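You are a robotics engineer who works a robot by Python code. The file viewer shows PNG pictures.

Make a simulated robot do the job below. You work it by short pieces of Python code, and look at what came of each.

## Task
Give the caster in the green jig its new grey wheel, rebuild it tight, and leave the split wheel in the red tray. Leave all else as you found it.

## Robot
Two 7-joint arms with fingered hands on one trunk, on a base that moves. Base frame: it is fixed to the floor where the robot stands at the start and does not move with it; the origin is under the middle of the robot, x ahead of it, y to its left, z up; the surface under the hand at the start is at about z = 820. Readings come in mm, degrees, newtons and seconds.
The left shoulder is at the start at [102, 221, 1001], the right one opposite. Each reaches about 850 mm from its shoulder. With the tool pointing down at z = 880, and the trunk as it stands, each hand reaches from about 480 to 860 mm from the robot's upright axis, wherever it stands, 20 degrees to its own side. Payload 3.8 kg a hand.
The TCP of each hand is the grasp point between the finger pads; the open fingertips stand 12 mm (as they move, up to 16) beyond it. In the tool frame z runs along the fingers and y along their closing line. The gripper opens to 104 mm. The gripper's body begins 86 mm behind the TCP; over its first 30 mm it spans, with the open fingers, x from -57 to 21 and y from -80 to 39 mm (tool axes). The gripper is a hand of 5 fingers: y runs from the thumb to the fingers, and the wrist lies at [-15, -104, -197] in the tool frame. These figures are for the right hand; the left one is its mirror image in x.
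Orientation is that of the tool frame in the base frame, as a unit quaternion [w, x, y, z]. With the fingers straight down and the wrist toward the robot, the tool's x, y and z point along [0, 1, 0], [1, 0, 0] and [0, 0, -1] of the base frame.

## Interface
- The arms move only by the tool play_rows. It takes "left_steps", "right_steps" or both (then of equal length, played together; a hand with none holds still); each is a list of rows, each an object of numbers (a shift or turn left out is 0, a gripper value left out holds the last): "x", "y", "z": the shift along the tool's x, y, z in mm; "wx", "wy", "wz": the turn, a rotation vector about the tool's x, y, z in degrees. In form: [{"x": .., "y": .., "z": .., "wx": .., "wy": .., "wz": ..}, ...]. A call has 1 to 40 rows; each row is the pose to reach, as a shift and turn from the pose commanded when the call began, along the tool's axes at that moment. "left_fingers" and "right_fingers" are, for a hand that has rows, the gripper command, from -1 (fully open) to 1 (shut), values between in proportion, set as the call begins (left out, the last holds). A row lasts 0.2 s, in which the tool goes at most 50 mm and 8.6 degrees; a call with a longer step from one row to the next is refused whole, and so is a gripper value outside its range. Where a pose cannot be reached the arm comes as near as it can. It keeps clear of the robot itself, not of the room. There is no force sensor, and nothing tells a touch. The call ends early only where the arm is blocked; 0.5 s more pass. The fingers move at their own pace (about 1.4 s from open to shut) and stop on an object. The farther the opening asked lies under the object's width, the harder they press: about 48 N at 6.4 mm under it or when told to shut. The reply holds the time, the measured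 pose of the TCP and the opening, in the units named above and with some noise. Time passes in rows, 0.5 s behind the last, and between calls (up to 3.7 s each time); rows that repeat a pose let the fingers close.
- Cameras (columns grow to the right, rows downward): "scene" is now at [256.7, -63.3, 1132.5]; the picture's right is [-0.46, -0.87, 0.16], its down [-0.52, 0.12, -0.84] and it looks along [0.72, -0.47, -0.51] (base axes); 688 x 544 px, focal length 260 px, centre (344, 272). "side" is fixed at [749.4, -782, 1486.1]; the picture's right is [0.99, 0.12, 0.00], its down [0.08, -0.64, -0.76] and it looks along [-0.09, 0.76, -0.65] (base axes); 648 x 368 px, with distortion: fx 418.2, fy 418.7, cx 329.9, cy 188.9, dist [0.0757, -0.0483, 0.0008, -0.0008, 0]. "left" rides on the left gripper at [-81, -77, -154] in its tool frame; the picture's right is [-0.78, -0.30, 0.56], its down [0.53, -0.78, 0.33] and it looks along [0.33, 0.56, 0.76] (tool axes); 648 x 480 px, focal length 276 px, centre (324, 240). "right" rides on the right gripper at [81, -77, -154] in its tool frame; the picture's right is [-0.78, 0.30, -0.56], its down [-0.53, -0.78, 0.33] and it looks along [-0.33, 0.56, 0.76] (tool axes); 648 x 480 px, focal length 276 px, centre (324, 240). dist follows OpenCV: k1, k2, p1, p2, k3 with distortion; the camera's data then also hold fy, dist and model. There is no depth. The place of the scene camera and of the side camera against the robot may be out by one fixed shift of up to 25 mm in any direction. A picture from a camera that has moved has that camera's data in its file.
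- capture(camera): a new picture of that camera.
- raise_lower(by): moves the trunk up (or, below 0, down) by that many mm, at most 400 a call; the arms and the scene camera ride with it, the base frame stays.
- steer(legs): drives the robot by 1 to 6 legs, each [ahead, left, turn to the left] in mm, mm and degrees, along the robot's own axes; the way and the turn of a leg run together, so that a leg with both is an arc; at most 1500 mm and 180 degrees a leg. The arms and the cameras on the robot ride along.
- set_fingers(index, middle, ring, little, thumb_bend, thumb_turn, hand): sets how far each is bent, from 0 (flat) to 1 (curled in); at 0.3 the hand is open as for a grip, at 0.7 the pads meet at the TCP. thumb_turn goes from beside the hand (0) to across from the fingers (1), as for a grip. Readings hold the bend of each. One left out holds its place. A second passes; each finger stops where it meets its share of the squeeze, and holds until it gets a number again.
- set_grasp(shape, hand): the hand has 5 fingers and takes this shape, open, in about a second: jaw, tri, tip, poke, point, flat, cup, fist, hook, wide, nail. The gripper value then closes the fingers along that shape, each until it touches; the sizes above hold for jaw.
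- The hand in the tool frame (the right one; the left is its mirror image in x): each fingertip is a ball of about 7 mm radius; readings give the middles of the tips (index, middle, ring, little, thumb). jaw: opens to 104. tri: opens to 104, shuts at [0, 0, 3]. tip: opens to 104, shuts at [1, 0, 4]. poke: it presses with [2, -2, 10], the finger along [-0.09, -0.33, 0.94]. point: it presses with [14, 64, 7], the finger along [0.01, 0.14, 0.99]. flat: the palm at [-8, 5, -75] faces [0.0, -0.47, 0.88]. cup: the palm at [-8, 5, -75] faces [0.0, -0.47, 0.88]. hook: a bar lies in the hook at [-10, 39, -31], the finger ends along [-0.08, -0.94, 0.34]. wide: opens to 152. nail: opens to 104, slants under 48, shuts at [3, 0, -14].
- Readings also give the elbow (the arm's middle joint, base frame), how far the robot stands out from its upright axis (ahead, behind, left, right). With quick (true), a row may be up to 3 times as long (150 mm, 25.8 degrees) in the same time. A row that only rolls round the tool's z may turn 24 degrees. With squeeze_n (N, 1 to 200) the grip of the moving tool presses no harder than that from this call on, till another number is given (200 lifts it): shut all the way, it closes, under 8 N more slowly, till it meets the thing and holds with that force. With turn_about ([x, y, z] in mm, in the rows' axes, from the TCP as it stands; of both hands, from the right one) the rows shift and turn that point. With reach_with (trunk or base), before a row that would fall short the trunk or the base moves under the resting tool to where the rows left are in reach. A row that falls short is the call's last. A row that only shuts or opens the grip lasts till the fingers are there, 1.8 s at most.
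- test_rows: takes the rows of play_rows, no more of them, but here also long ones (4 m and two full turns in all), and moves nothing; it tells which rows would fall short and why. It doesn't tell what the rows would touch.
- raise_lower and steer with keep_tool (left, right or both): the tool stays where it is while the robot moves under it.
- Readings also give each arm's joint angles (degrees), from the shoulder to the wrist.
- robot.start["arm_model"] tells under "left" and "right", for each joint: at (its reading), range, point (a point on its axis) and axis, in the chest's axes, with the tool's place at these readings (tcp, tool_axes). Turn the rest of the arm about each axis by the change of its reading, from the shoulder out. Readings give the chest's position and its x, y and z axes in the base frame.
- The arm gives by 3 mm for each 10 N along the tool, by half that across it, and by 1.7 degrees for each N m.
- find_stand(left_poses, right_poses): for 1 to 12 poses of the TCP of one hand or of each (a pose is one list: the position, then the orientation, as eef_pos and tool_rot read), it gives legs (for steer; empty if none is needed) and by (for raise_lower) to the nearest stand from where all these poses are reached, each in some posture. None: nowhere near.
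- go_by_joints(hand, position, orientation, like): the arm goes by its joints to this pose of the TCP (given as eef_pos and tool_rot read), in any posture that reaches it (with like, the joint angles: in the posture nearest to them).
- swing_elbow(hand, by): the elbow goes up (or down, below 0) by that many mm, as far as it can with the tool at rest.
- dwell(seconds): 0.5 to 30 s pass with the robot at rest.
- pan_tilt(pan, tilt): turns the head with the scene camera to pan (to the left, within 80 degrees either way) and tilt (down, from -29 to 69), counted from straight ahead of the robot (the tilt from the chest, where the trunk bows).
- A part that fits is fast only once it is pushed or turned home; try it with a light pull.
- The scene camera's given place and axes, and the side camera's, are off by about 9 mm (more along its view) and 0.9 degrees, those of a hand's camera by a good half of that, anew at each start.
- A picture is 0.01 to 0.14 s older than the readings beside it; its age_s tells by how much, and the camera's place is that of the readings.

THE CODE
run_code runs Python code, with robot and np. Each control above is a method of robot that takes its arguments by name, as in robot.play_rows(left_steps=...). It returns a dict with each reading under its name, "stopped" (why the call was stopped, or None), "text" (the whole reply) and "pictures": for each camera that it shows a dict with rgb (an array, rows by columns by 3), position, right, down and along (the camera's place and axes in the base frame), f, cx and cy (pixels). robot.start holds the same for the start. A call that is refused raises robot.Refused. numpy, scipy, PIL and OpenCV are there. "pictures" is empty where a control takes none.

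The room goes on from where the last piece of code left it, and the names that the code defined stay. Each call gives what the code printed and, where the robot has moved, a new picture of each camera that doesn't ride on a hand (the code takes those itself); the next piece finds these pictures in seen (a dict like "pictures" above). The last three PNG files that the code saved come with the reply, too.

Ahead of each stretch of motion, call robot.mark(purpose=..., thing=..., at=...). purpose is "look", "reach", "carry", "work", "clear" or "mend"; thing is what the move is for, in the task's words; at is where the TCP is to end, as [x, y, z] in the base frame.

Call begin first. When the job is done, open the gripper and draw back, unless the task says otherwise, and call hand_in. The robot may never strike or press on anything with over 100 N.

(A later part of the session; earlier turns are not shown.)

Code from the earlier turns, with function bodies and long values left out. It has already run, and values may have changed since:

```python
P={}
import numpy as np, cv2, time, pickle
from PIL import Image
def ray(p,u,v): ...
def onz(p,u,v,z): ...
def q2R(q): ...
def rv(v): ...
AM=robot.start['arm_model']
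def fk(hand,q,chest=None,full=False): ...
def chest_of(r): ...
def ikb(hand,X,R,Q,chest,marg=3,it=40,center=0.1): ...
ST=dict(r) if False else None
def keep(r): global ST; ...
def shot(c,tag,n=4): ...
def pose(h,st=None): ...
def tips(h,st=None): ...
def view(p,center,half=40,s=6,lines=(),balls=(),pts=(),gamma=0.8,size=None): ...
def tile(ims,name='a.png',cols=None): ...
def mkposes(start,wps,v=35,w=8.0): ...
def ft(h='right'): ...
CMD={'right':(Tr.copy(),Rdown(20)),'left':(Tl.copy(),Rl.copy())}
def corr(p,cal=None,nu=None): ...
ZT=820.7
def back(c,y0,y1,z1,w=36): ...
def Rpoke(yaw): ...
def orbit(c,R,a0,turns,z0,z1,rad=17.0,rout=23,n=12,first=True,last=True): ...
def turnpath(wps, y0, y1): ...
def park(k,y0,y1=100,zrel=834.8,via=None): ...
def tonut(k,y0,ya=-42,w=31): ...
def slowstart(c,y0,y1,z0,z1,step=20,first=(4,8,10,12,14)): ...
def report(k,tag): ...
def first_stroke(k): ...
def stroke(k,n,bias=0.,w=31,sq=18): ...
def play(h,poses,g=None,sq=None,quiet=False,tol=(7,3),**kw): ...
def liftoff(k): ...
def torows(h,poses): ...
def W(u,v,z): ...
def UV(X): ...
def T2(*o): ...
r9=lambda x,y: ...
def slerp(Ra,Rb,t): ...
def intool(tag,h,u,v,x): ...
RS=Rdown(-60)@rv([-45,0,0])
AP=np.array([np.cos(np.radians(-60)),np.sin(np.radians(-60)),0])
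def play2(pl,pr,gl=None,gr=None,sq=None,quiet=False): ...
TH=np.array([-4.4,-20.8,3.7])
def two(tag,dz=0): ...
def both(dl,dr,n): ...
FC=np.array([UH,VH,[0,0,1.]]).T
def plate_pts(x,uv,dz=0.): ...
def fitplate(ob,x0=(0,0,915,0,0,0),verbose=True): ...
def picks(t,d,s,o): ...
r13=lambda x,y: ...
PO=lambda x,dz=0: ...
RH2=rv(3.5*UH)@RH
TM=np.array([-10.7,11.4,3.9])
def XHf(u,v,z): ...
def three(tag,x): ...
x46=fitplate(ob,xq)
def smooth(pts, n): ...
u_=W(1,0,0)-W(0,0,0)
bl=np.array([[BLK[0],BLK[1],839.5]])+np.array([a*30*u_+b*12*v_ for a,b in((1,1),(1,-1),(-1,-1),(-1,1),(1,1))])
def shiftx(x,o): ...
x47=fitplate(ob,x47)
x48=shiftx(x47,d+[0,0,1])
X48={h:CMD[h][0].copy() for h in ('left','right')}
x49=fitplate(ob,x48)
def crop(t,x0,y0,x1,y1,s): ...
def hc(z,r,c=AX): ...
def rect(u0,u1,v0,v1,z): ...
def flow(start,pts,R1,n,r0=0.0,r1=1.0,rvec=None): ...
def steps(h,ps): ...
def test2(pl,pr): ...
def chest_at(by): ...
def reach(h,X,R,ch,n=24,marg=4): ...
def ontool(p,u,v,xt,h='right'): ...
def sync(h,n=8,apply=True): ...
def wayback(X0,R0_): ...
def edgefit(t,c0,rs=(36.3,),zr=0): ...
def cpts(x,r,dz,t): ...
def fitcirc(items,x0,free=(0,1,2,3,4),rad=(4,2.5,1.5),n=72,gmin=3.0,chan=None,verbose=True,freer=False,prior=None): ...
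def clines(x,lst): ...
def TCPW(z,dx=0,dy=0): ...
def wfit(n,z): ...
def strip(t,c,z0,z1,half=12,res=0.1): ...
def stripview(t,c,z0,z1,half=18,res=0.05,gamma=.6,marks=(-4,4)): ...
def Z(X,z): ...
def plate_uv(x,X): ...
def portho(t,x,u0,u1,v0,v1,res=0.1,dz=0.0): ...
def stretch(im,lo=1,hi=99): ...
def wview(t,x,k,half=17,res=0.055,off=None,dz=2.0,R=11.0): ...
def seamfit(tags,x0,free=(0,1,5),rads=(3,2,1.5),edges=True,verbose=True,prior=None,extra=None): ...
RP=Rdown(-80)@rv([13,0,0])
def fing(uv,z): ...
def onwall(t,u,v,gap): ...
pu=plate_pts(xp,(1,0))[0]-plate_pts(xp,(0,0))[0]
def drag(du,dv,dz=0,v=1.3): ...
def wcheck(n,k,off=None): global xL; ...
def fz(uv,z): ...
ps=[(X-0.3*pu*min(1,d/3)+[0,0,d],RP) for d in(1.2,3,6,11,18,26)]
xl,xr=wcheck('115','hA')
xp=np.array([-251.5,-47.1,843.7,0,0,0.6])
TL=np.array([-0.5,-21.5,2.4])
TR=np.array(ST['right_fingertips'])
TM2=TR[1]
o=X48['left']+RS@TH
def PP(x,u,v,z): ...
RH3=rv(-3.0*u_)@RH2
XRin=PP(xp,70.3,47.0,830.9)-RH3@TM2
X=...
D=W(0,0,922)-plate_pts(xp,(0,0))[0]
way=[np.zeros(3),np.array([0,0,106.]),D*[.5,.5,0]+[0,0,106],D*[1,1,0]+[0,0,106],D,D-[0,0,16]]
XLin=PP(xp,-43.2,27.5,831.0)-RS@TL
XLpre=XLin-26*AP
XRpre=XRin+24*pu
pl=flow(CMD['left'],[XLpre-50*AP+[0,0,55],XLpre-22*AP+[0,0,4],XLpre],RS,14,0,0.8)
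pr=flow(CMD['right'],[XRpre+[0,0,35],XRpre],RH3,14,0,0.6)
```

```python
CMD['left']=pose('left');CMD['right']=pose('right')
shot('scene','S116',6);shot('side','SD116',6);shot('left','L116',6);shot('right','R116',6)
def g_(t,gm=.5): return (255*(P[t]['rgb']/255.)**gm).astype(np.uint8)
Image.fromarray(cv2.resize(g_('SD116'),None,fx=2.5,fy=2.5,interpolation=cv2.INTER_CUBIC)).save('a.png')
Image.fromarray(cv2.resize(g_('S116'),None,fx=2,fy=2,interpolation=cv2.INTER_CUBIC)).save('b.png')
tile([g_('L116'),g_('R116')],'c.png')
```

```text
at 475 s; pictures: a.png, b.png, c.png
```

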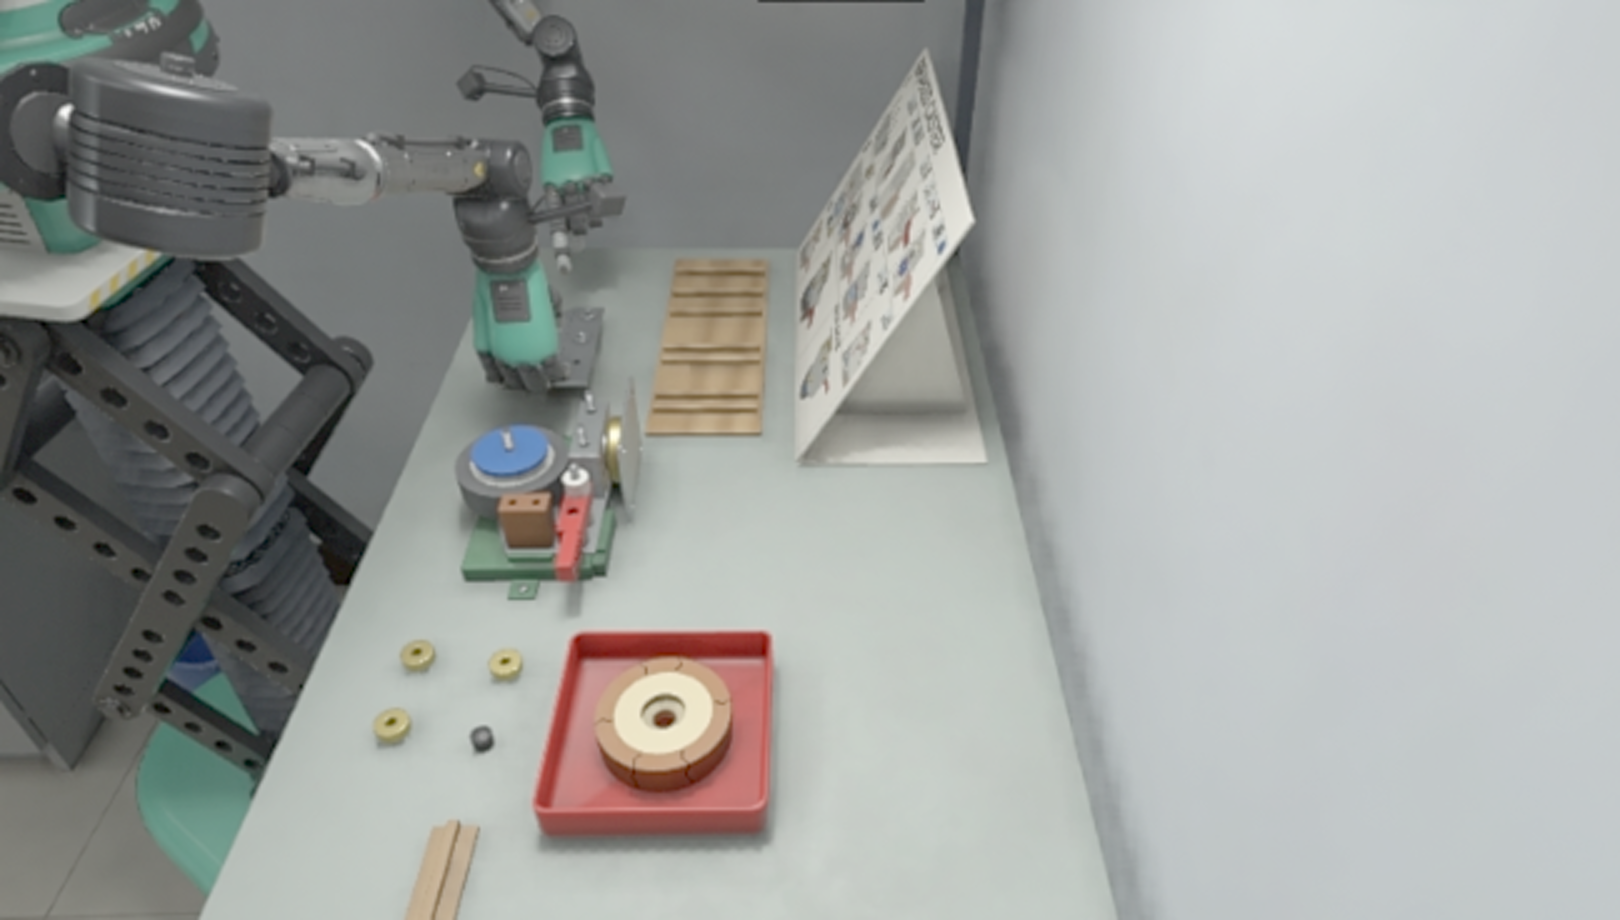

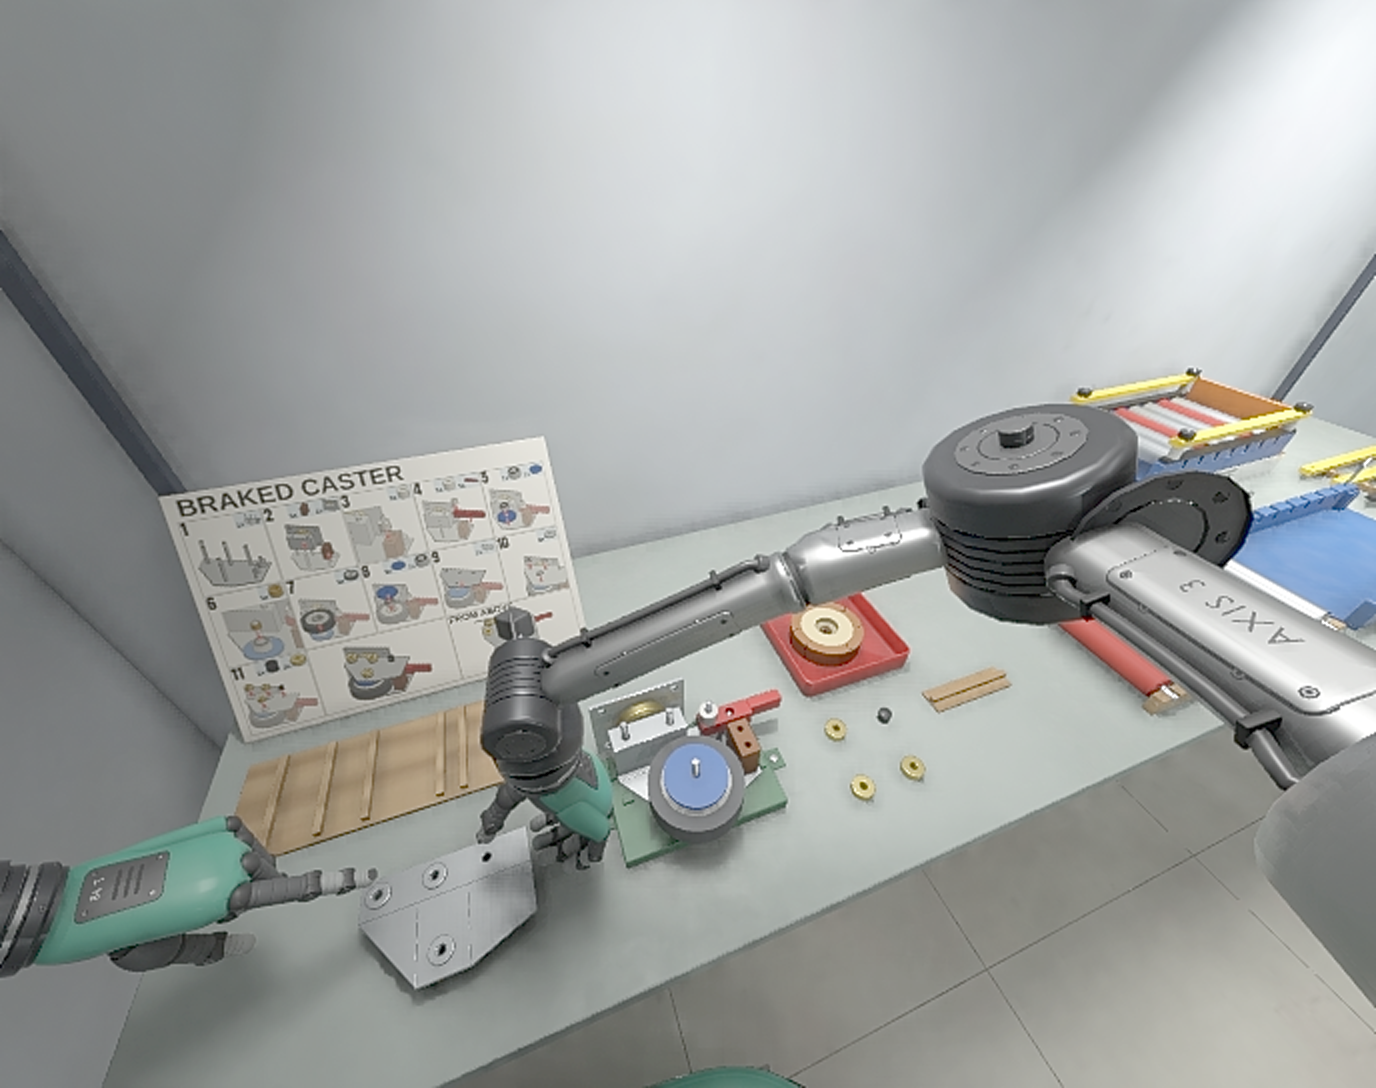

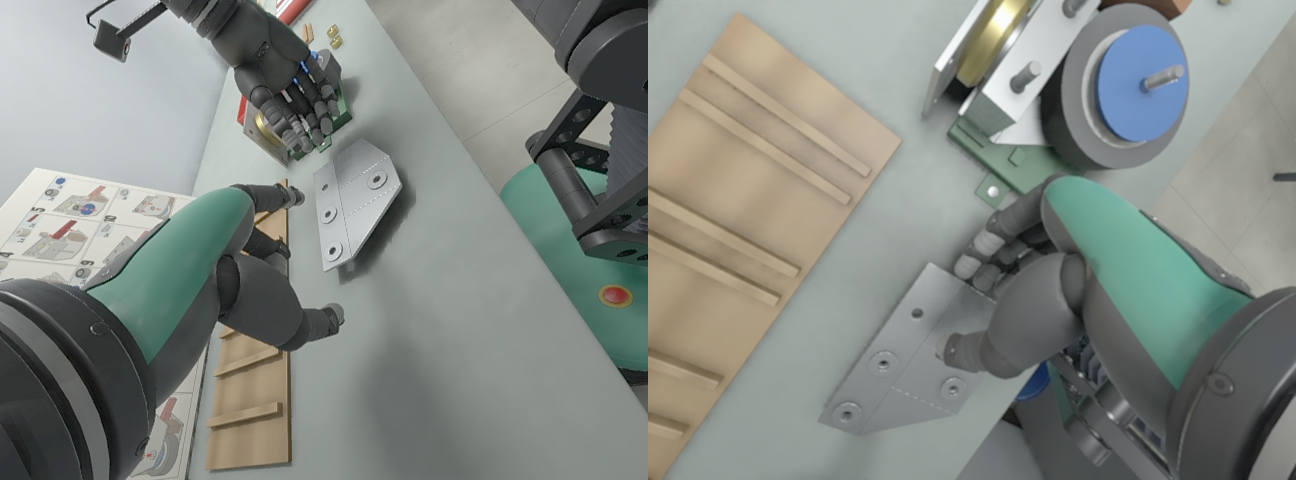

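```python
qs=corr(P['S116']);qd=corr(P['SD116'])
def plane(q,a,b):
    o,d1=ray(q,*a);_,d2=ray(q,*b);n=np.cross(d1,d2);n/=np.linalg.norm(n);return n,n@o
for sa,sb,da,db in[((0,145),(78,249),(386,2),(383,60)),((0,115),(90,246),(394,2),(388,80))]:
    n1,c1=plane(qs,sa,sb);n2,c2=plane(qd,da,db)
    for z in(1100,1300):print(np.linalg.solve(np.array([n1,n2,[0,0,1]]),[c1,c2,z]))
print('table left edge',onz(qd,240,99,ZT),onz(qd,315,99,ZT),onz(qs,114,367,ZT),onz(qs,52,540,ZT))
print('table back edge',onz(qd,397,184,ZT),onz(qd,445,366,ZT))
print('front edge',onz(qs,220,540,ZT),onz(qs,600,368,ZT))
print(AM['left']['range']);ch=chest_of(ST)
q=np.array(ST['left_joint angles']);X,R,pts,axs=fk('left',q,ch,True);print(pts.round())
print(P['L48'].keys())
```

```text
[ 744.24  474.   1100.  ]
[ 737.1   466.34 1300.  ]
[ 766.15  462.61 1100.  ]
[ 761.61  454.08 1300.  ]
table left edge [296.57 406.41 820.7 ] [539.41 439.06 820.7 ] [579.15 449.41 820.7 ] [264.95 402.57 820.7 ]
table back edge [809.17  35.43 820.7 ] [ 888.17 -422.06  820.7 ]
front edge [211.04 145.35 820.7 ] [ 329.98 -712.51  820.7 ]
[[-66.0, 170.0], [-23.0, 147.0], [-147.0, 147.0], [2.0, 144.0], [-164.0, 164.0], [-115.0, 115.0], [-172.0, 172.0]]
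[[  20.  152. 1276.]
 [  20.  221. 1276.]
 [  20.  308. 1277.]
 [  43.  513. 1261.]
 [ 128.  495. 1195.]
 [ 287.  401. 1071.]
 [ 300.  364. 1033.]]
dict_keys(['position', 'right', 'down', 'along', 'f', 'cx', 'cy', 'age_s', 'rgb', 'cam', 'tag', 'st'])
at 475 s; pictures: none, as the robot has not moved
```

```python
for t in['L46','L47','L48','L49','L87','L89','L100','L115','L116']:
    s=P[t].get('st')
    if s:print(t,s['left_eef_pos'],s['left_joint angles'],s['left_elbow'],s['stands out'],s['chest position'])
n1,c1=plane(qs,(0,270),(110,370));print(n1,c1)
b0=onz(qd,397,184,ZT);b1=onz(qd,445,366,ZT);d=(b0-b1)/np.linalg.norm(b0-b1)
for off in(0,20,40):
    p=b0+off*np.array([d[1],-d[0],0])+[0,0,100];t=(c1-n1@p)/(n1@d);print(off,p+t*d)
print([k for k in P if P[k]['cam']=='side'])
tile([cv2.resize(stretch(P[t]['rgb'][:300,:330]),None,fx=2.9,fy=2.9,interpolation=cv2.INTER_CUBIC) for t in['SD30','SD116']],'a.png')
```

```text
L46 [409.4, -45.7, 938.9] [28.0, 44.7, -65.0, 109.1, -24.6, 2.0, 66.9] [130.4, 407.9, 1078.1] [486.0, 332.0, 482.0, 488.0] [-20.6, 0.2, 1277.6]
L47 [319.8, 181.3, 878.7] [-26.3, 61.7, -16.5, 106.5, -14.2, 39.2, 48.2] [-22.4, 473.8, 1135.3] [394.0, 332.0, 551.0, 319.0] [-20.7, 0.5, 1277.8]
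L48 [314.6, 180.3, 847.4] [-22.5, 57.3, -21.0, 100.2, -16.7, 42.0, 46.5] [-23.3, 463.3, 1117.1] [390.0, 332.0, 537.0, 317.0] [-20.2, -0.1, 1280.0]
L49 [302.5, 202.4, 847.3] [-26.9, 59.2, -17.5, 99.7, -14.3, 45.1, 44.6] [-32.1, 467.4, 1129.6] [393.0, 332.0, 542.0, 341.0] [-20.5, -0.2, 1280.0]
L87 [410.0, 59.3, 976.0] [48.6, 39.1, -53.5, 101.4, -92.1, 77.3, 128.4] [206.5, 387.8, 1126.3] [505.0, 332.0, 465.0, 557.0] [-21.1, 0.1, 1278.5]
L89 [280.7, 215.0, 869.1] [23.1, 75.7, -54.8, 126.8, -107.1, 53.0, 143.9] [71.0, 496.1, 1196.3] [393.0, 332.0, 571.0, 330.0] [-19.7, -0.5, 1277.4]
L100 [339.2, 290.0, 860.1] [24.8, 75.2, -50.4, 110.6, -92.3, 55.5, 123.8] [72.5, 496.4, 1194.7] [408.0, 332.0, 569.0, 330.0] [-19.8, -0.6, 1277.4]
L115 [340.4, 292.0, 888.1] [25.6, 77.6, -48.1, 113.4, -90.3, 57.7, 125.1] [69.8, 499.7, 1210.0] [409.0, 332.0, 573.0, 330.0] [-19.7, -0.5, 1277.4]
L116 [319.5, 272.2, 890.5] [13.5, 90.6, -49.4, 115.4, -48.3, 32.3, 91.1] [42.8, 514.6, 1264.9] [396.0, 332.0, 577.0, 331.0] [-19.8, -0.5, 1277.4]
[-0.74  0.67 -0.02] -136.2049323138191
0 [709.83 610.71 920.7 ]
20 [726.87 629.58 920.7 ]
40 [743.91 648.45 920.7 ]
Traceback (most recent call last):
  File "code198", line 8, in <module>
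    print([k for k in P if P[k]['cam']=='side'])
                           ~~~~^^^^^^^
KeyError: 'cam'
at 475 s; pictures: none, as the robot has not moved
```

```python
def simq(h,q,ps,ch):
    Q=np.array([q],float);out=[]
    for X,R in ps:
        Q,e,pts=ikb(h,X[None],R,Q,ch,it=12,center=0.0);out.append((Q[0].round(),pts[0,3].round(),e[0].round(3)))
    return out
for o in simq('left',P['L115']['st']['left_joint angles'],pl,ch):print(o)
print('from the old posture backwards')
Xc,Rc_=CMD['left']
back_=mkposes((XLpre,RS),[(Xc,Rc_)],v=12,w=5)
for o in simq('left',P['L49']['st']['left_joint angles'],back_,ch):print(o)
```

```text
(array([ 23.,  80., -48., 114., -85.,  53., 122.]), array([  64.,  505., 1218.]), np.float64(0.0))
(array([ 21.,  83., -47., 114., -79.,  48., 117.]), array([  57.,  508., 1229.]), np.float64(0.0))
(array([ 18.,  86., -47., 114., -70.,  41., 110.]), array([  50.,  511., 1243.]), np.float64(0.0))
(array([ 15.,  90., -48., 115., -56.,  35.,  99.]), array([  44.,  513., 1258.]), np.float64(0.0))
(array([ 13.,  93., -51., 116., -37.,  30.,  81.]), array([  40.,  513., 1271.]), np.float64(0.0))
(array([ 13.,  94., -57., 116., -15.,  29.,  59.]), array([  36.,  514., 1277.]), np.float64(0.0))
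(array([ 14.,  94., -63., 116.,   2.,  31.,  41.]), array([  34.,  514., 1272.]), np.float64(0.0))
(array([ 13.,  90., -67., 113.,  13.,  35.,  29.]), array([  36.,  513., 1253.]), np.float64(0.0))
(array([ 12.,  85., -68., 108.,  18.,  40.,  24.]), array([  40.,  509., 1228.]), np.float64(0.0))
(array([ 11.,  81., -68., 103.,  20.,  44.,  21.]), array([  42.,  505., 1207.]), np.float64(0.0))
(array([ 10.,  78., -68., 100.,  23.,  48.,  19.]), array([  44.,  500., 1190.]), np.float64(0.0))
(array([ 11.,  76., -68., 100.,  23.,  48.,  19.]), array([  45.,  498., 1184.]), np.float64(0.0))
(array([ 11.,  76., -68.,  99.,  22.,  47.,  19.]), array([  46.,  497., 1182.]), np.float64(0.0))
(array([ 11.,  76., -68.,  99.,  22.,  47.,  19.]), array([  46.,  497., 1181.]), np.float64(0.0))
from the old posture backwards
(array([-27.,  65., -17., 102., -15.,  42.,  47.]), array([ -21.,  481., 1146.]), np.float64(0.0))
(array([-28.,  70., -16., 105., -16.,  39.,  50.]), array([  -9.,  492., 1168.]), np.float64(0.0))
(array([-28.,  75., -16., 108., -17.,  36.,  53.]), array([   3.,  501., 1190.]), np.float64(0.0))
(array([-27.,  80., -17., 110., -18.,  33.,  57.]), array([  17.,  507., 1212.]), np.float64(0.0))
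(array([-24.,  85., -19., 111., -21.,  31.,  62.]), array([  29.,  511., 1232.]), np.float64(0.0))
(array([-21.,  88., -20., 113., -28.,  30.,  70.]), array([  38.,  512., 1248.]), np.float64(0.0))
(array([-19.,  90., -20., 114., -37.,  30.,  80.]), array([  42.,  513., 1257.]), np.float64(0.0))
(array([-18.,  91., -19., 115., -48.,  32.,  91.]), array([  45.,  513., 1262.]), np.float64(0.0))
at 475 s; pictures: none, as the robot has not moved
```

```python
robot.mark(purpose='mend',thing='left elbow clear of the wall, to reach the side plate',at=CMD['left'][0].round(1).tolist())
r=keep(robot.swing_elbow(hand='left',by=-120));print(r['text'])
```

```text
time: 478.3
left_eef_pos: [319.2, 272.0, 890.6]
left_tool_rot: [0.072, 0.986, 0.146, 0.033]
left_gripper_width: 86.5
left_shape: fingers
left_bend: [0.15, 1.0, 1.0, 1.0, 0.58, 1.0]
left_fingertips: [[-8.4, 78.2, -7.2], [10.4, -6.4, -57.7], [24.8, -9.5, -62.1], [37.5, -10.1, -66.4], [-0.5, -21.5, 2.4]]
left_joint angles: [28.3, 90.9, -63.9, 115.8, -48.6, 32.6, 91.6]
left_elbow: [41.8, 513.9, 1261.6]
left hand out of reach, approached as far as the arm can: row 1
right_eef_pos: [360.0, 71.4, 878.7]
right_tool_rot: [-0.316, 0.945, 0.082, -0.011]
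right_gripper_width: 36.6
right_shape: fingers
right_bend: [0.68, 0.67, 0.67, 0.56, 0.53, 1.0]
right_fingertips: [[6.7, 10.2, 3.9], [-10.8, 10.8, 3.4], [-26.4, 12.0, 0.9], [-43.0, 27.8, -11.2], [-1.0, -40.3, 2.6]]
right_joint angles: [85.9, 14.2, -113.1, 99.3, 77.6, -66.7, 170.0]
right_elbow: [306.1, -264.0, 1231.7]
trunk travel left (down, up): [-347.0, 110.0]
robot x, y, heading: [0.6, -3.9, 0.2]
stands out: [395.0, 332.0, 577.0, 331.0]
chest position: [-20.8, 0.2, 1275.4]
chest axes: [[0.9994, 0.0, -0.0334], [0.0, 1.0, 0.0], [0.0334, 0.0, 0.9994]]
head pan, tilt: [-11.9, 36.0]
at 478 s; pictures: scene, side
```

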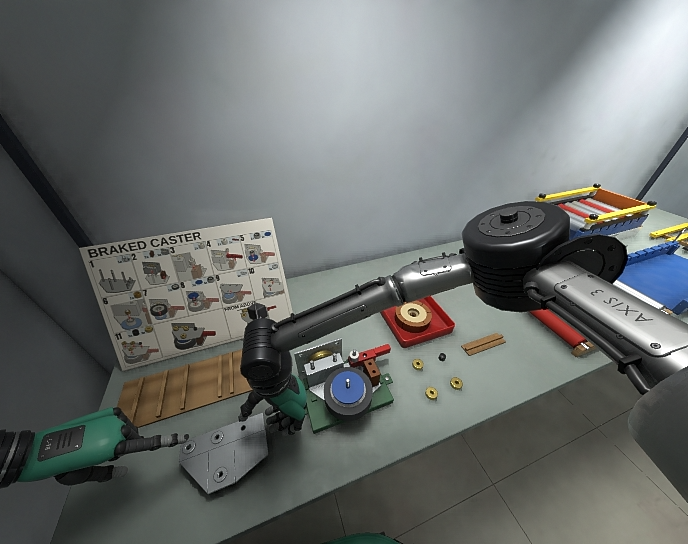

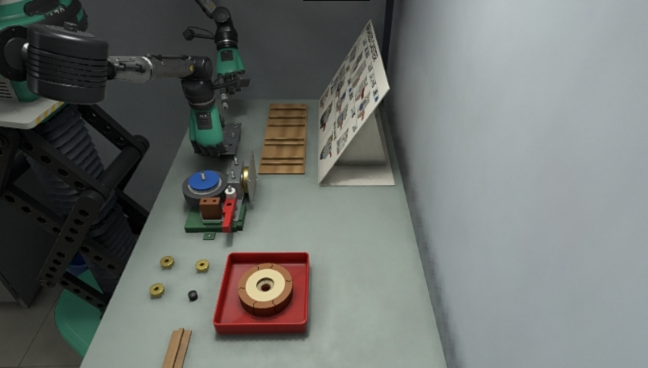

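```python
CMD['left']=pose('left');CMD['right']=pose('right');ch=chest_of(ST)
Xc,Rc_=CMD['left'];q=np.array(ST['left_joint angles'])
WR=np.array([15,-104,-197.])
print('wrist now',Xc+Rc_@WR,'end',XLpre+RS@WR)
def cand(pts,n,r0,r1):
    ps=flow(CMD['left'],pts,RS,n,r0,r1);o=simq('left',q,ps,ch)
    print(steps('left',ps))
    for (X,R),a in zip(ps,o):
        th=X+R@TL;ix=X+R@np.array([-8.4,78,-7]);print(a[0],a[1],'gap %.0f'%(514-a[1][1]+0.14*(a[1][0]-42)),'thumb',plate_uv(xp,th).round(),th[2].round(),'index',plate_uv(xp,ix).round(),ix[2].round())
    return ps
c1=cand([[325,235,880],XLpre-14*AP+[0,0,22],XLpre-10*AP+[0,0,2],XLpre],12,0.1,0.85)
c2=cand([[330,215,878],[325,195,885],XLpre-10*AP+[0,0,30],XLpre-8*AP+[0,0,3],XLpre],14,0.15,0.7)
```

```text
wrist now [ 287.11  400.96 1070.02] end [211.32 397.44 913.66]
(np.float64(14.0), np.float64(5.5))
[ 28.  90. -64. 116. -49.  32.  92.] [  42.  513. 1258.] gap 1 thumb [-138.   45.] 885.0 index [-40.  50.] 909.0
[ 28.  90. -64. 115. -44.  31.  87.] [  41.  514. 1257.] gap -0 thumb [-134.   44.] 883.0 index [-38.  50.] 911.0
[ 27.  90. -65. 114. -35.  30.  79.] [  41.  513. 1255.] gap 1 thumb [-128.   44.] 880.0 index [-34.  51.] 913.0
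[ 26.  89. -67. 113. -25.  29.  69.] [  42.  513. 1251.] gap 1 thumb [-118.   43.] 876.0 index [-27.  52.] 916.0
[ 24.  88. -68. 112. -12.  29.  56.] [  43.  512. 1243.] gap 2 thumb [-106.   40.] 870.0 index [-18.  50.] 918.0
[ 21.  87. -69. 111.   1.  31.  43.] [  44.  511. 1235.] gap 3 thumb [-94.  32.] 864.0 index [-11.  45.] 919.0
[ 17.  85. -69. 110.  12.  35.  30.] [  43.  510. 1228.] gap 4 thumb [-87.  20.] 857.0 index [-10.  34.] 920.0
[ 15.  83. -70. 107.  18.  40.  23.] [  43.  507. 1214.] gap 7 thumb [-81.  14.] 847.0 index [-9. 29.] 915.0
[ 13.  79. -70. 103.  21.  44.  20.] [  45.  503. 1197.] gap 11 thumb [-77.  15.] 837.0 index [-10.  30.] 910.0
[ 13.  77. -70. 100.  23.  47.  19.] [  46.  500. 1185.] gap 15 thumb [-72.  17.] 833.0 index [-9. 32.] 909.0
[ 12.  76. -70. 100.  23.  47.  18.] [  46.  498. 1182.] gap 17 thumb [-69.  18.] 831.0 index [-7. 33.] 908.0
[ 13.  76. -70. 100.  23.  47.  18.] [  47.  498. 1181.] gap 17 thumb [-67.  18.] 831.0 index [-5. 34.] 908.0
(np.float64(17.3), np.float64(6.3))
[ 28.  90. -64. 116. -50.  32.  92.] [  42.  513. 1257.] gap 1 thumb [-137.   45.] 885.0 index [-40.  50.] 909.0
[ 28.  90. -64. 116. -50.  32.  93.] [  43.  513. 1256.] gap 1 thumb [-134.   45.] 884.0 index [-37.  50.] 908.0
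[ 28.  90. -65. 115. -43.  31.  87.] [  43.  513. 1254.] gap 1 thumb [-128.   45.] 882.0 index [-32.  51.] 911.0
[ 26.  89. -65. 114. -33.  29.  77.] [  43.  513. 1250.] gap 1 thumb [-118.   45.] 878.0 index [-25.  53.] 914.0
[ 25.  88. -66. 113. -20.  28.  64.] [  45.  512. 1243.] gap 2 thumb [-104.   44.] 874.0 index [-15.  54.] 918.0
[ 22.  85. -66. 111.  -6.  29.  50.] [  47.  510. 1231.] gap 5 thumb [-87.  44.] 870.0 index [-3. 56.] 923.0
[ 19.  83. -66. 110.   6.  31.  38.] [  48.  508. 1218.] gap 7 thumb [-69.  41.] 867.0 index [ 9. 55.] 929.0
[ 14.  83. -65. 110.  17.  36.  27.] [  44.  508. 1215.] gap 6 thumb [-65.  29.] 867.0 index [ 7. 43.] 936.0
[ 10.  82. -65. 107.  22.  43.  21.] [  41.  507. 1211.] gap 7 thumb [-74.  18.] 860.0 index [-8. 34.] 934.0
[  9.  80. -66. 103.  23.  47.  19.] [  40.  504. 1197.] gap 10 thumb [-76.  15.] 848.0 index [-14.  30.] 925.0
[  9.  78. -66. 101.  23.  47.  19.] [  41.  501. 1189.] gap 13 thumb [-74.  16.] 839.0 index [-12.  31.] 916.0
[  9.  77. -66. 100.  22.  47.  19.] [  42.  499. 1183.] gap 15 thumb [-71.  17.] 834.0 index [-9. 32.] 911.0
[  9.  76. -66. 100.  22.  47.  19.] [  43.  498. 1180.] gap 16 thumb [-69.  18.] 832.0 index [-7. 33.] 909.0
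[  9.  76. -66. 100.  22.  47.  19.] [  43.  498. 1179.] gap 16 thumb [-67.  18.] 831.0 index [-5. 34.] 908.0
at 478 s; pictures: none, as the robot has not moved
```

```python
ps=flow(CMD['left'],[[322,232,869]],None,6)
for (X,R),a in zip(ps,simq('left',q,ps,ch)):
    th=X+R@TL;ix=X+R@np.array([-8.4,78,-7]);print(a[0],a[1],'gap %.0f'%(514-a[1][1]+0.14*(a[1][0]-42)),'thumb',plate_uv(xp,th).round(),th[2].round(),'index',plate_uv(xp,ix).round(),ix[2].round())
robot.mark(purpose='mend',thing='left elbow clear of the wall, to reach the side plate',at=[322,232,869])
play('left',ps);print(ST['left_joint angles'],ST['left_elbow'],ST['stands out'])
if ST['left_joint angles'][1]<86:
    r=keep(robot.swing_elbow(hand='left',by=-90));print(r['text'])
```

```text
[ 28.  90. -64. 116. -50.  32.  92.] [  42.  513. 1257.] gap 1 thumb [-137.   45.] 884.0 index [-40.  49.] 908.0
[ 28.  89. -64. 116. -52.  32.  94.] [  44.  513. 1252.] gap 1 thumb [-130.   44.] 880.0 index [-33.  49.] 904.0
[ 28.  87. -64. 116. -55.  31.  97.] [  48.  512. 1243.] gap 3 thumb [-119.   43.] 874.0 index [-22.  48.] 898.0
[ 28.  85. -65. 116. -59.  30. 100.] [  53.  510. 1234.] gap 6 thumb [-108.   42.] 868.0 index [-11.  47.] 892.0
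[ 28.  84. -65. 116. -61.  29. 102.] [  55.  509. 1229.] gap 7 thumb [-101.   42.] 864.0 index [-4. 46.] 888.0
[ 28.  84. -65. 116. -62.  29. 103.] [  56.  509. 1228.] gap 7 thumb [-99.  41.] 863.0 index [-2. 46.] 887.0
left t 480.0 pos [322.8 231.  871.3] yaw -73.5 err [ 0.8 -1.   2.3] [-0.11 -0.02 -0.  ] w 86.5 
[28.2, 83.8, -64.7, 116.4, -61.8, 28.9, 103.2] [56.5, 506.2, 1229.0] [396.0, 332.0, 576.0, 331.0]
time: 481.9
left_eef_pos: [322.5, 231.4, 871.1]
left_tool_rot: [0.073, 0.986, 0.146, 0.033]
left_gripper_width: 86.5
left_shape: fingers
left_bend: [0.15, 1.0, 1.0, 1.0, 0.58, 1.0]
left_fingertips: [[-8.4, 78.2, -7.2], [10.4, -6.4, -57.7], [24.8, -9.5, -62.1], [37.5, -10.1, -66.4], [-0.5, -21.5, 2.4]]
left_joint angles: [-20.0, 62.5, -5.6, 116.1, -85.3, 49.4, 112.5]
left_elbow: [-4.4, 479.3, 1138.7]
right_eef_pos: [360.3, 71.5, 879.1]
right_tool_rot: [-0.316, 0.945, 0.082, -0.011]
right_gripper_width: 36.6
right_shape: fingers
right_bend: [0.68, 0.67, 0.67, 0.56, 0.53, 1.0]
right_fingertips: [[6.7, 10.2, 3.9], [-10.8, 10.8, 3.4], [-26.4, 12.0, 0.9], [-43.0, 27.8, -11.2], [-1.0, -40.3, 2.6]]
right_joint angles: [85.7, 14.1, -113.2, 99.1, 77.5, -66.5, 170.0]
right_elbow: [303.1, -268.2, 1231.2]
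trunk travel left (down, up): [-347.0, 110.0]
robot x, y, heading: [0.6, -3.9, 0.2]
stands out: [396.0, 332.0, 556.0, 331.0]
chest position: [-20.8, -0.1, 1277.3]
chest axes: [[0.9995, 0.0, -0.0325], [0.0, 1.0, 0.0], [0.0325, 0.0, 0.9995]]
head pan, tilt: [-11.9, 36.0]
at 482 s; pictures: scene, side
```

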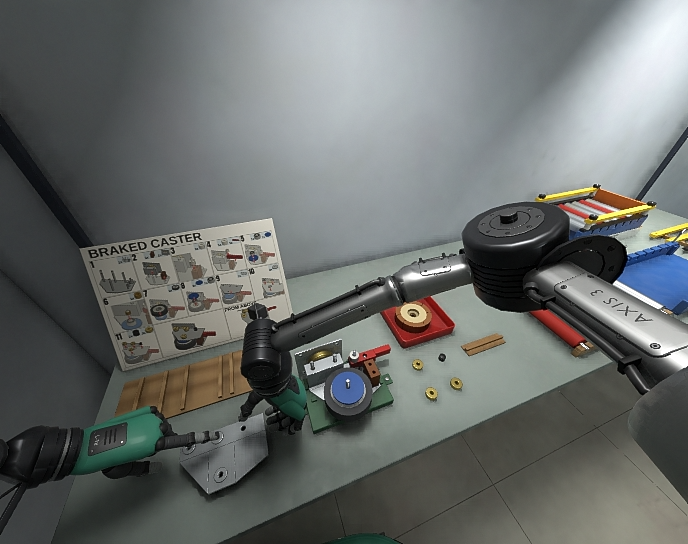

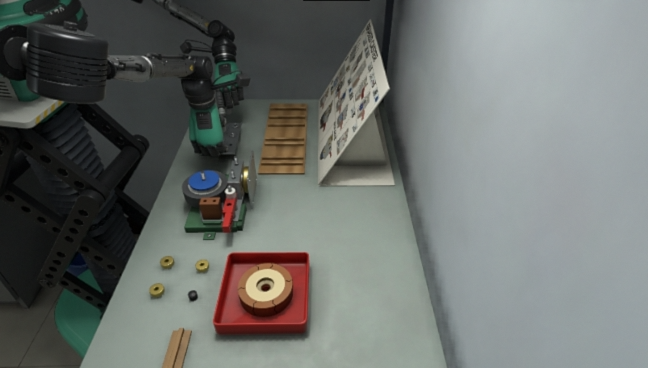

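```python
sync('left');sync('right');ch=chest_of(ST);q=np.array(ST['left_joint angles'])
c1=cand([[316,215,872],XLpre-8*AP+[0,0,14],XLpre-4*AP+[0,0,2],XLpre],12,0.0,0.8)
pr=flow(CMD['right'],[XRpre+[0,0,25],XRpre],RH3,12,0,0.6)
for X,R in pr[::2]:print([np.r_[plate_uv(xp,X+R@t),(X+R@t)[2]].round().tolist() for t in TR[[0,2,4]]])
```

```text
left cmd offset [-0.93  0.73  1.79] per tip [[-1.2, 0.4, 1.6], [-1.3, 0.9, 1.7], [-0.8, 1.1, 2.6], [-1.2, 0.3, 2.3], [-0.1, 1.0, 0.8]]
right cmd offset [-0.91 -0.86  0.68] per tip [[-1.4, -1.2, 0.3], [-0.7, -0.4, 0.4], [-1.3, -0.6, 0.9], [-0.4, -1.3, 1.2], [-0.6, -0.9, 0.6]]
(np.float64(7.3), np.float64(5.1))
[-23.  61.  -3. 115. -82.  49. 109.] [ -13.  477. 1136.] gap 29 thumb [-99.  40.] 864.0 index [-3. 46.] 893.0
[-25.  59.  -1. 115. -79.  48. 105.] [ -23.  472. 1130.] gap 33 thumb [-97.  39.] 863.0 index [-3. 46.] 897.0
[-27.  56.   1. 114. -75.  48. 100.] [ -34.  465. 1121.] gap 38 thumb [-94.  37.] 862.0 index [-2. 46.] 902.0
[-29.  53.   3. 113. -71.  49.  95.] [ -47.  454. 1110.] gap 48 thumb [-88.  34.] 860.0 index [-1. 45.] 907.0
[-31.  48.   5. 111. -67.  50.  90.] [ -61.  440. 1098.] gap 60 thumb [-82.  30.] 858.0 index [ 1. 42.] 912.0
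[-32.  44.   6. 109. -63.  52.  84.] [ -74.  425. 1087.] gap 73 thumb [-79.  23.] 853.0 index [-0. 37.] 915.0
[-33.  40.   7. 107. -60.  54.  79.] [ -85.  410. 1077.] gap 86 thumb [-77.  18.] 847.0 index [-4. 32.] 914.0
[-32.  36.   7. 104. -57.  57.  75.] [ -88.  397. 1067.] gap 99 thumb [-75.  16.] 840.0 index [-6. 31.] 912.0
[-31.  34.   7. 101. -55.  59.  72.] [ -88.  387. 1059.] gap 109 thumb [-72.  17.] 835.0 index [-7. 32.] 910.0
[-31.  33.   7. 100. -54.  60.  71.] [ -88.  381. 1054.] gap 115 thumb [-69.  17.] 832.0 index [-7. 33.] 909.0
[-30.  32.   6.  99. -54.  60.  71.] [ -87.  380. 1054.] gap 116 thumb [-68.  18.] 831.0 index [-6. 33.] 908.0
[-30.  32.   6.  99. -54.  59.  71.] [ -86.  380. 1053.] gap 116 thumb [-67.  18.] 831.0 index [-5. 34.] 908.0
[[93.0, 63.0, 870.0], [96.0, 30.0, 870.0], [53.0, 55.0, 901.0]]
[[93.0, 64.0, 866.0], [96.0, 31.0, 866.0], [53.0, 55.0, 897.0]]
[[93.0, 64.0, 857.0], [97.0, 31.0, 857.0], [54.0, 56.0, 888.0]]
[[93.0, 64.0, 845.0], [97.0, 31.0, 846.0], [54.0, 56.0, 876.0]]
[[93.0, 64.0, 836.0], [97.0, 31.0, 837.0], [54.0, 56.0, 867.0]]
[[93.0, 64.0, 832.0], [97.0, 31.0, 833.0], [54.0, 56.0, 863.0]]
at 482 s; pictures: scene, side
```

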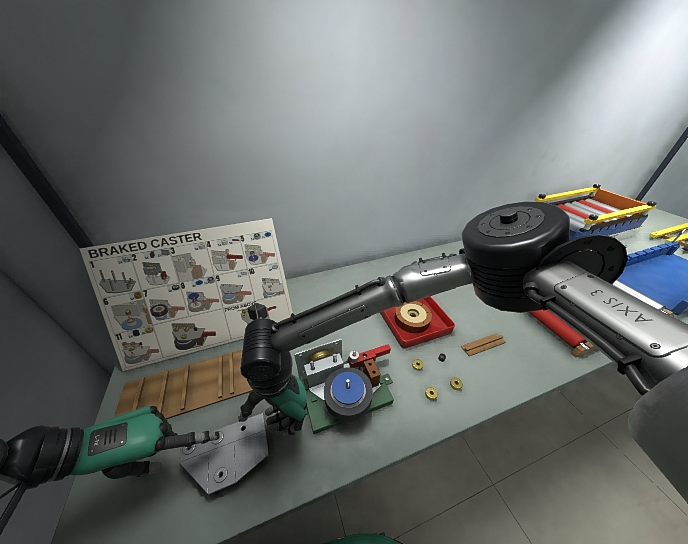

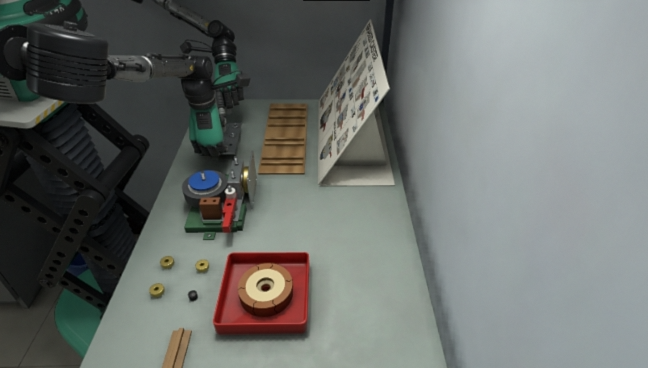

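```python
print('cabinet foot',onz(qd,28,306,0),onz(qd,0,300,0),onz(qd,60,245,0))
way2=[np.zeros(3)]+list(smooth([[0,0,0],[0,0,100],D*[.15,.15,0]+[0,0,106],D*[.85,.85,0]+[0,0,106],D*[1,1,0]+[0,0,106],D],12))
o=simq('left',q,c1+[(XLin+w,RS) for w in way2],ch)
for a in o[12::2]:print(a)
robot.mark(purpose='reach',thing='side plate of the caster',at=XRin.round(1).tolist())
play2(c1,pr)
print(ST['left_elbow'],ST['right_elbow'],ST['stands out']);ft('left');ft()
shot('left','L117',6);shot('right','R117',6)
def plv(n,x,name='a.png'):
    c=plate_pts(x,(5,35))[0]
    tile([view(P['R'+n],c,130,3.4,lines=[PO(x)],balls=tips('right')[:4],gamma=.7),view(P['L'+n],c,88,5,lines=[PO(x)],balls=np.vstack([tips('left')[4:],tips('right')[:4]]),gamma=.55)],name)
xr=seamfit(['R117'],xp,rads=(3,2,1.5),free=(0,1,2,3,4,5),prior=(xp,[2,2,2,1,1,1]))
plv('117',xp)
```

```text
cabinet foot [-596.86   70.58    0.  ] [-728.13   83.8     0.  ] [-669.96  391.44    0.  ]
(array([-28.,  32.,   3., 100., -56.,  56.,  72.]), array([ -77.,  376., 1046.]), np.float64(0.0))
(array([-29.,  33.,   4., 104., -56.,  55.,  75.]), array([ -82.,  382., 1052.]), np.float64(0.0))
(array([-34.,  37.,   9., 115., -56.,  51.,  83.]), array([ -92.,  402., 1073.]), np.float64(0.0))
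(array([-23.,  41.,  -7., 122., -67.,  35.,  96.]), array([ -49.,  409., 1061.]), np.float64(0.0))
(array([ -2.,  38., -31., 118., -87.,  22., 115.]), array([  26.,  389., 1036.]), np.float64(0.0))
(array([  6.,  31., -39., 111., -99.,  19., 124.]), array([  60.,  355., 1018.]), np.float64(0.0))
(array([  6.,  30., -40., 108., -93.,  19., 117.]), array([  59.,  349., 1015.]), np.float64(0.0))
left t 484.7 [304.3 205.7 848. ] err [-0.45  0.09  0.1 ] [ 0.22 -0.05  0.03] w 86.5
right t 484.7 [360.8  71.6 841.6] err [0.27 1.71 1.39] [ 0.45 -0.38  0.09] w 36.6
[-89.3, 378.3, 1050.9] [301.9, -257.9, 1208.6] [398.0, 332.0, 449.0, 326.0]
left tips [[-8.4, 78.2, -7.2], [10.4, -6.4, -57.7], [24.8, -9.5, -62.1], [37.5, -10.1, -66.4], [-0.5, -21.5, 2.4]] bend [0.15, 1.0, 1.0, 1.0, 0.58, 1.0] q [-30.8, 32.1, 6.9, 100.2, -54.5, 59.4, 70.8]
right tips [[6.7, 10.2, 3.9], [-10.8, 10.8, 3.4], [-26.4, 12.0, 0.9], [-43.0, 27.8, -11.2], [-1.0, -40.3, 2.6]] bend [0.68, 0.67, 0.67, 0.56, 0.53, 1.0] q [81.2, 12.5, -114.6, 93.9, 75.7, -63.9, 167.9]
plate ['R117'] [-250.57  -46.59  844.96   -0.19    0.1     0.76] n [15, 19, 38, 1, 14, 19, 5] med 0.10
at 485 s; pictures: scene, side, a.png
```

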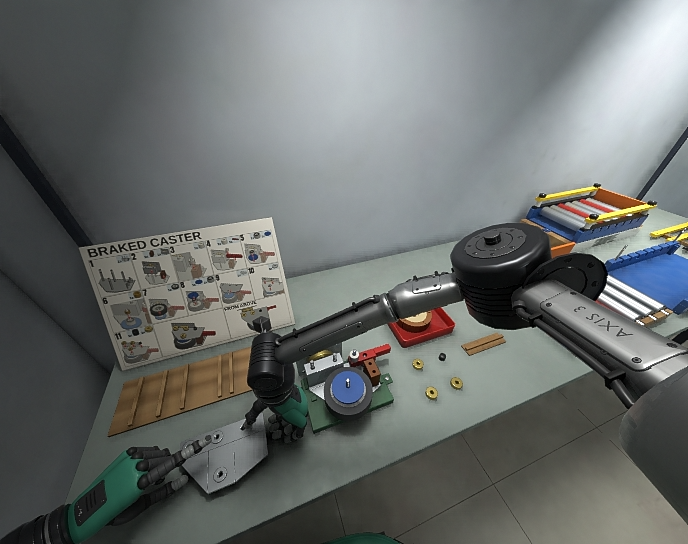

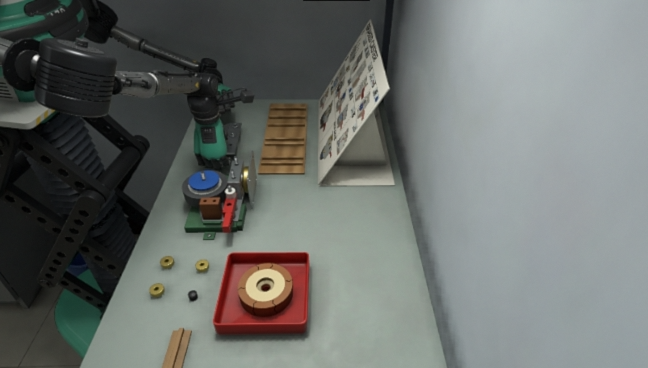

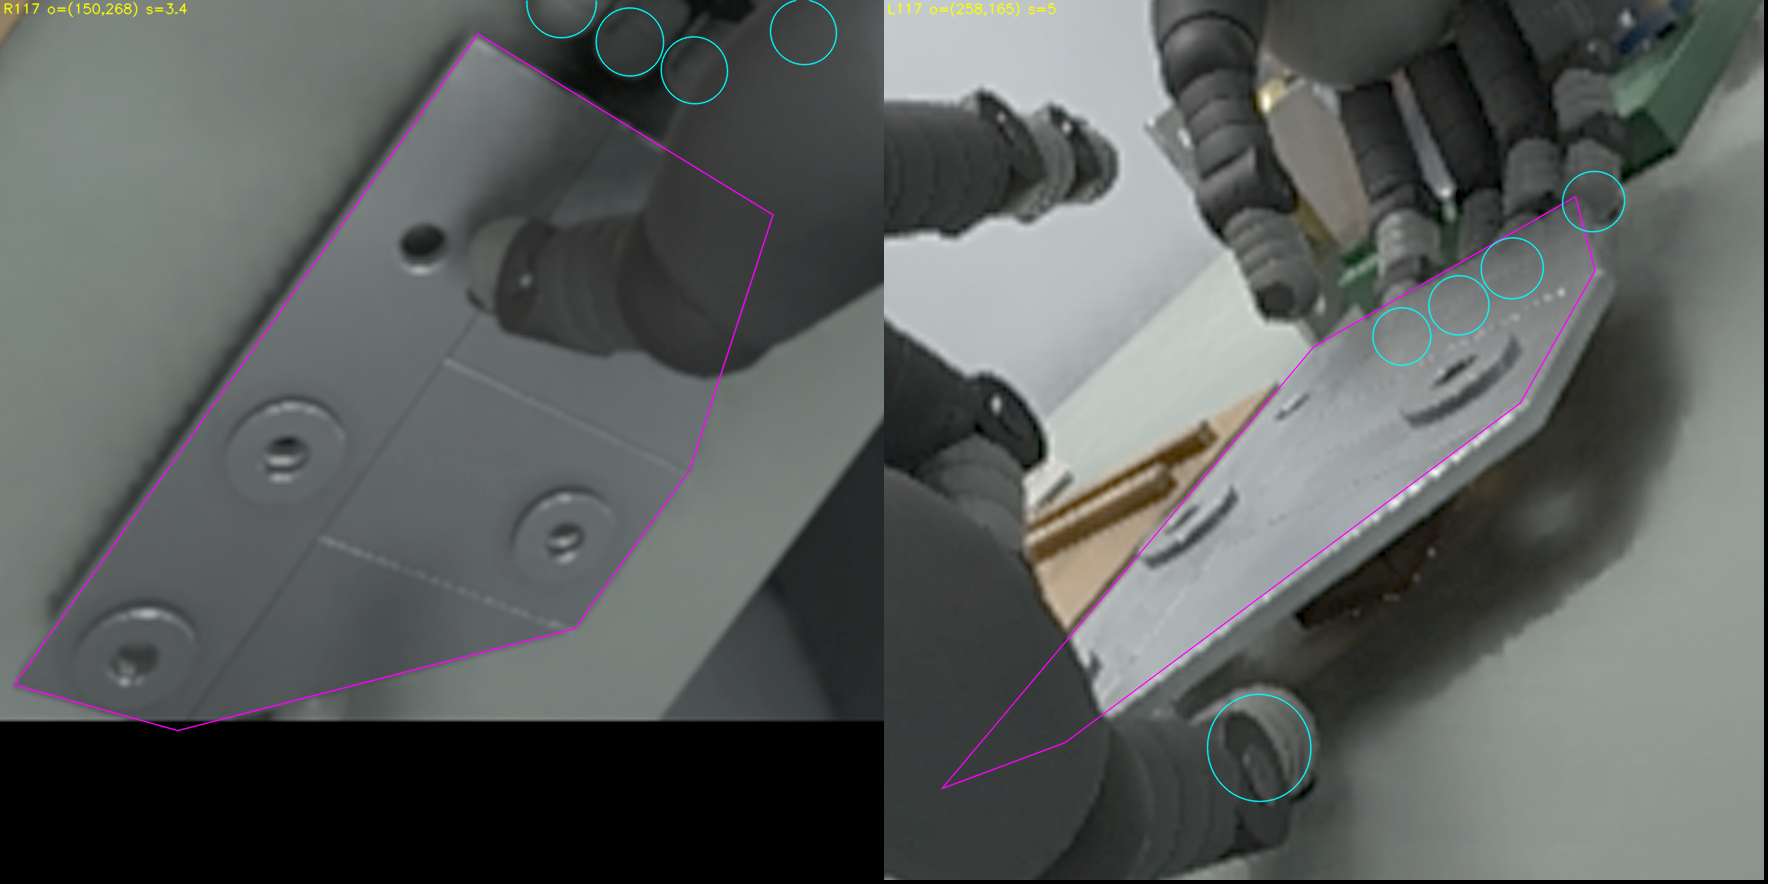

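```python
def relb(t,x,h,idx):
    s=P[t]['st'];X=np.array(s[h+'_eef_pos']);R=q2R(s[h+'_tool_rot']);T=np.array(s[h+'_fingertips'])
    M=FC@rv(x[3:6]);o=W(x[0],x[1],x[2])
    return ((X+T[idx]@R.T-o)@M).round(1)
FIT={}
for t,x0 in[('R46',x46),('R47',x47),('R48',x48),('R49',x49),('R117',xp)]:
    x=seamfit([t],x0,rads=(5,3,2,1.5),free=(0,1,2,3,4,5),prior=(x0,[3,3,3,3,3,2]));FIT[t]=x
    print('  right',relb(t,x,'right',[0,1,2]).tolist(),'left',relb(t,x,'left',[4]).tolist(),P[t]['st']['right_bend'],P[t]['st']['left_fingertips'][4])
tile([view(P[t],(335,300),55,8,gamma=.55) for t in('L49','L117')],'a.png')
```

```text
plate ['R46'] [-11.4   12.07 938.28   0.67  -0.85   1.89] n [12, 4, 14, 4, 14, 13, 9] med 0.20
  right [[66.8, 63.2, -15.0], [67.4, 47.4, -17.3], [69.4, 28.3, -13.4]] left [[-42.9, 22.7, -17.7]] [0.68, 0.67, 0.7, 0.56, 0.5, 1.0] [-4.6, -23.5, 3.1]
plate ['R47'] [-252.14  -42.67  873.09    4.49    2.53    1.49] n [11, 1, 20, 10, 12, 7] med 0.19
  right [[68.9, 60.4, -11.2], [69.8, 44.4, -12.4], [72.2, 26.9, -9.1]] left [[-38.9, 20.1, -16.6]] [0.69, 0.67, 0.66, 0.56, 0.5, 1.0] [-4.6, -23.5, 3.1]
plate ['R48'] [-256.49  -51.53  837.82   -0.35    1.44    2.42] n [11, 6, 27, 2, 11, 12, 5] med 0.42
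  right [[73.0, 64.7, -3.2], [73.6, 48.9, -5.8], [75.8, 31.1, -4.1]] left [[-33.6, 25.6, -9.8]] [0.69, 0.67, 0.66, 0.56, 0.5, 1.0] [-4.5, -22.9, 3.5]
plate ['R49'] [-250.68  -46.68  844.71   -0.13    0.13    0.69] n [14, 19, 33, 1, 13, 18, 7] med 0.09
  right [[89.2, 60.3, -10.3], [90.4, 45.4, -13.3], [93.3, 27.6, -11.6]] left [[-64.2, 10.4, -15.0]] [0.7, 0.67, 0.66, 0.56, 0.5, 1.0] [-5.3, -22.3, 2.5]
plate ['R117'] [-250.58  -46.61  844.94   -0.21    0.13    0.77] n [15, 19, 38, 14, 19, 5] med 0.09
  right [[91.0, 64.4, -12.1], [91.8, 46.9, -12.4], [94.4, 31.3, -11.4]] left [[-68.5, 17.5, -13.9]] [0.68, 0.67, 0.67, 0.56, 0.53, 1.0] [-0.5, -21.5, 2.4]
at 485 s; pictures: a.png
```

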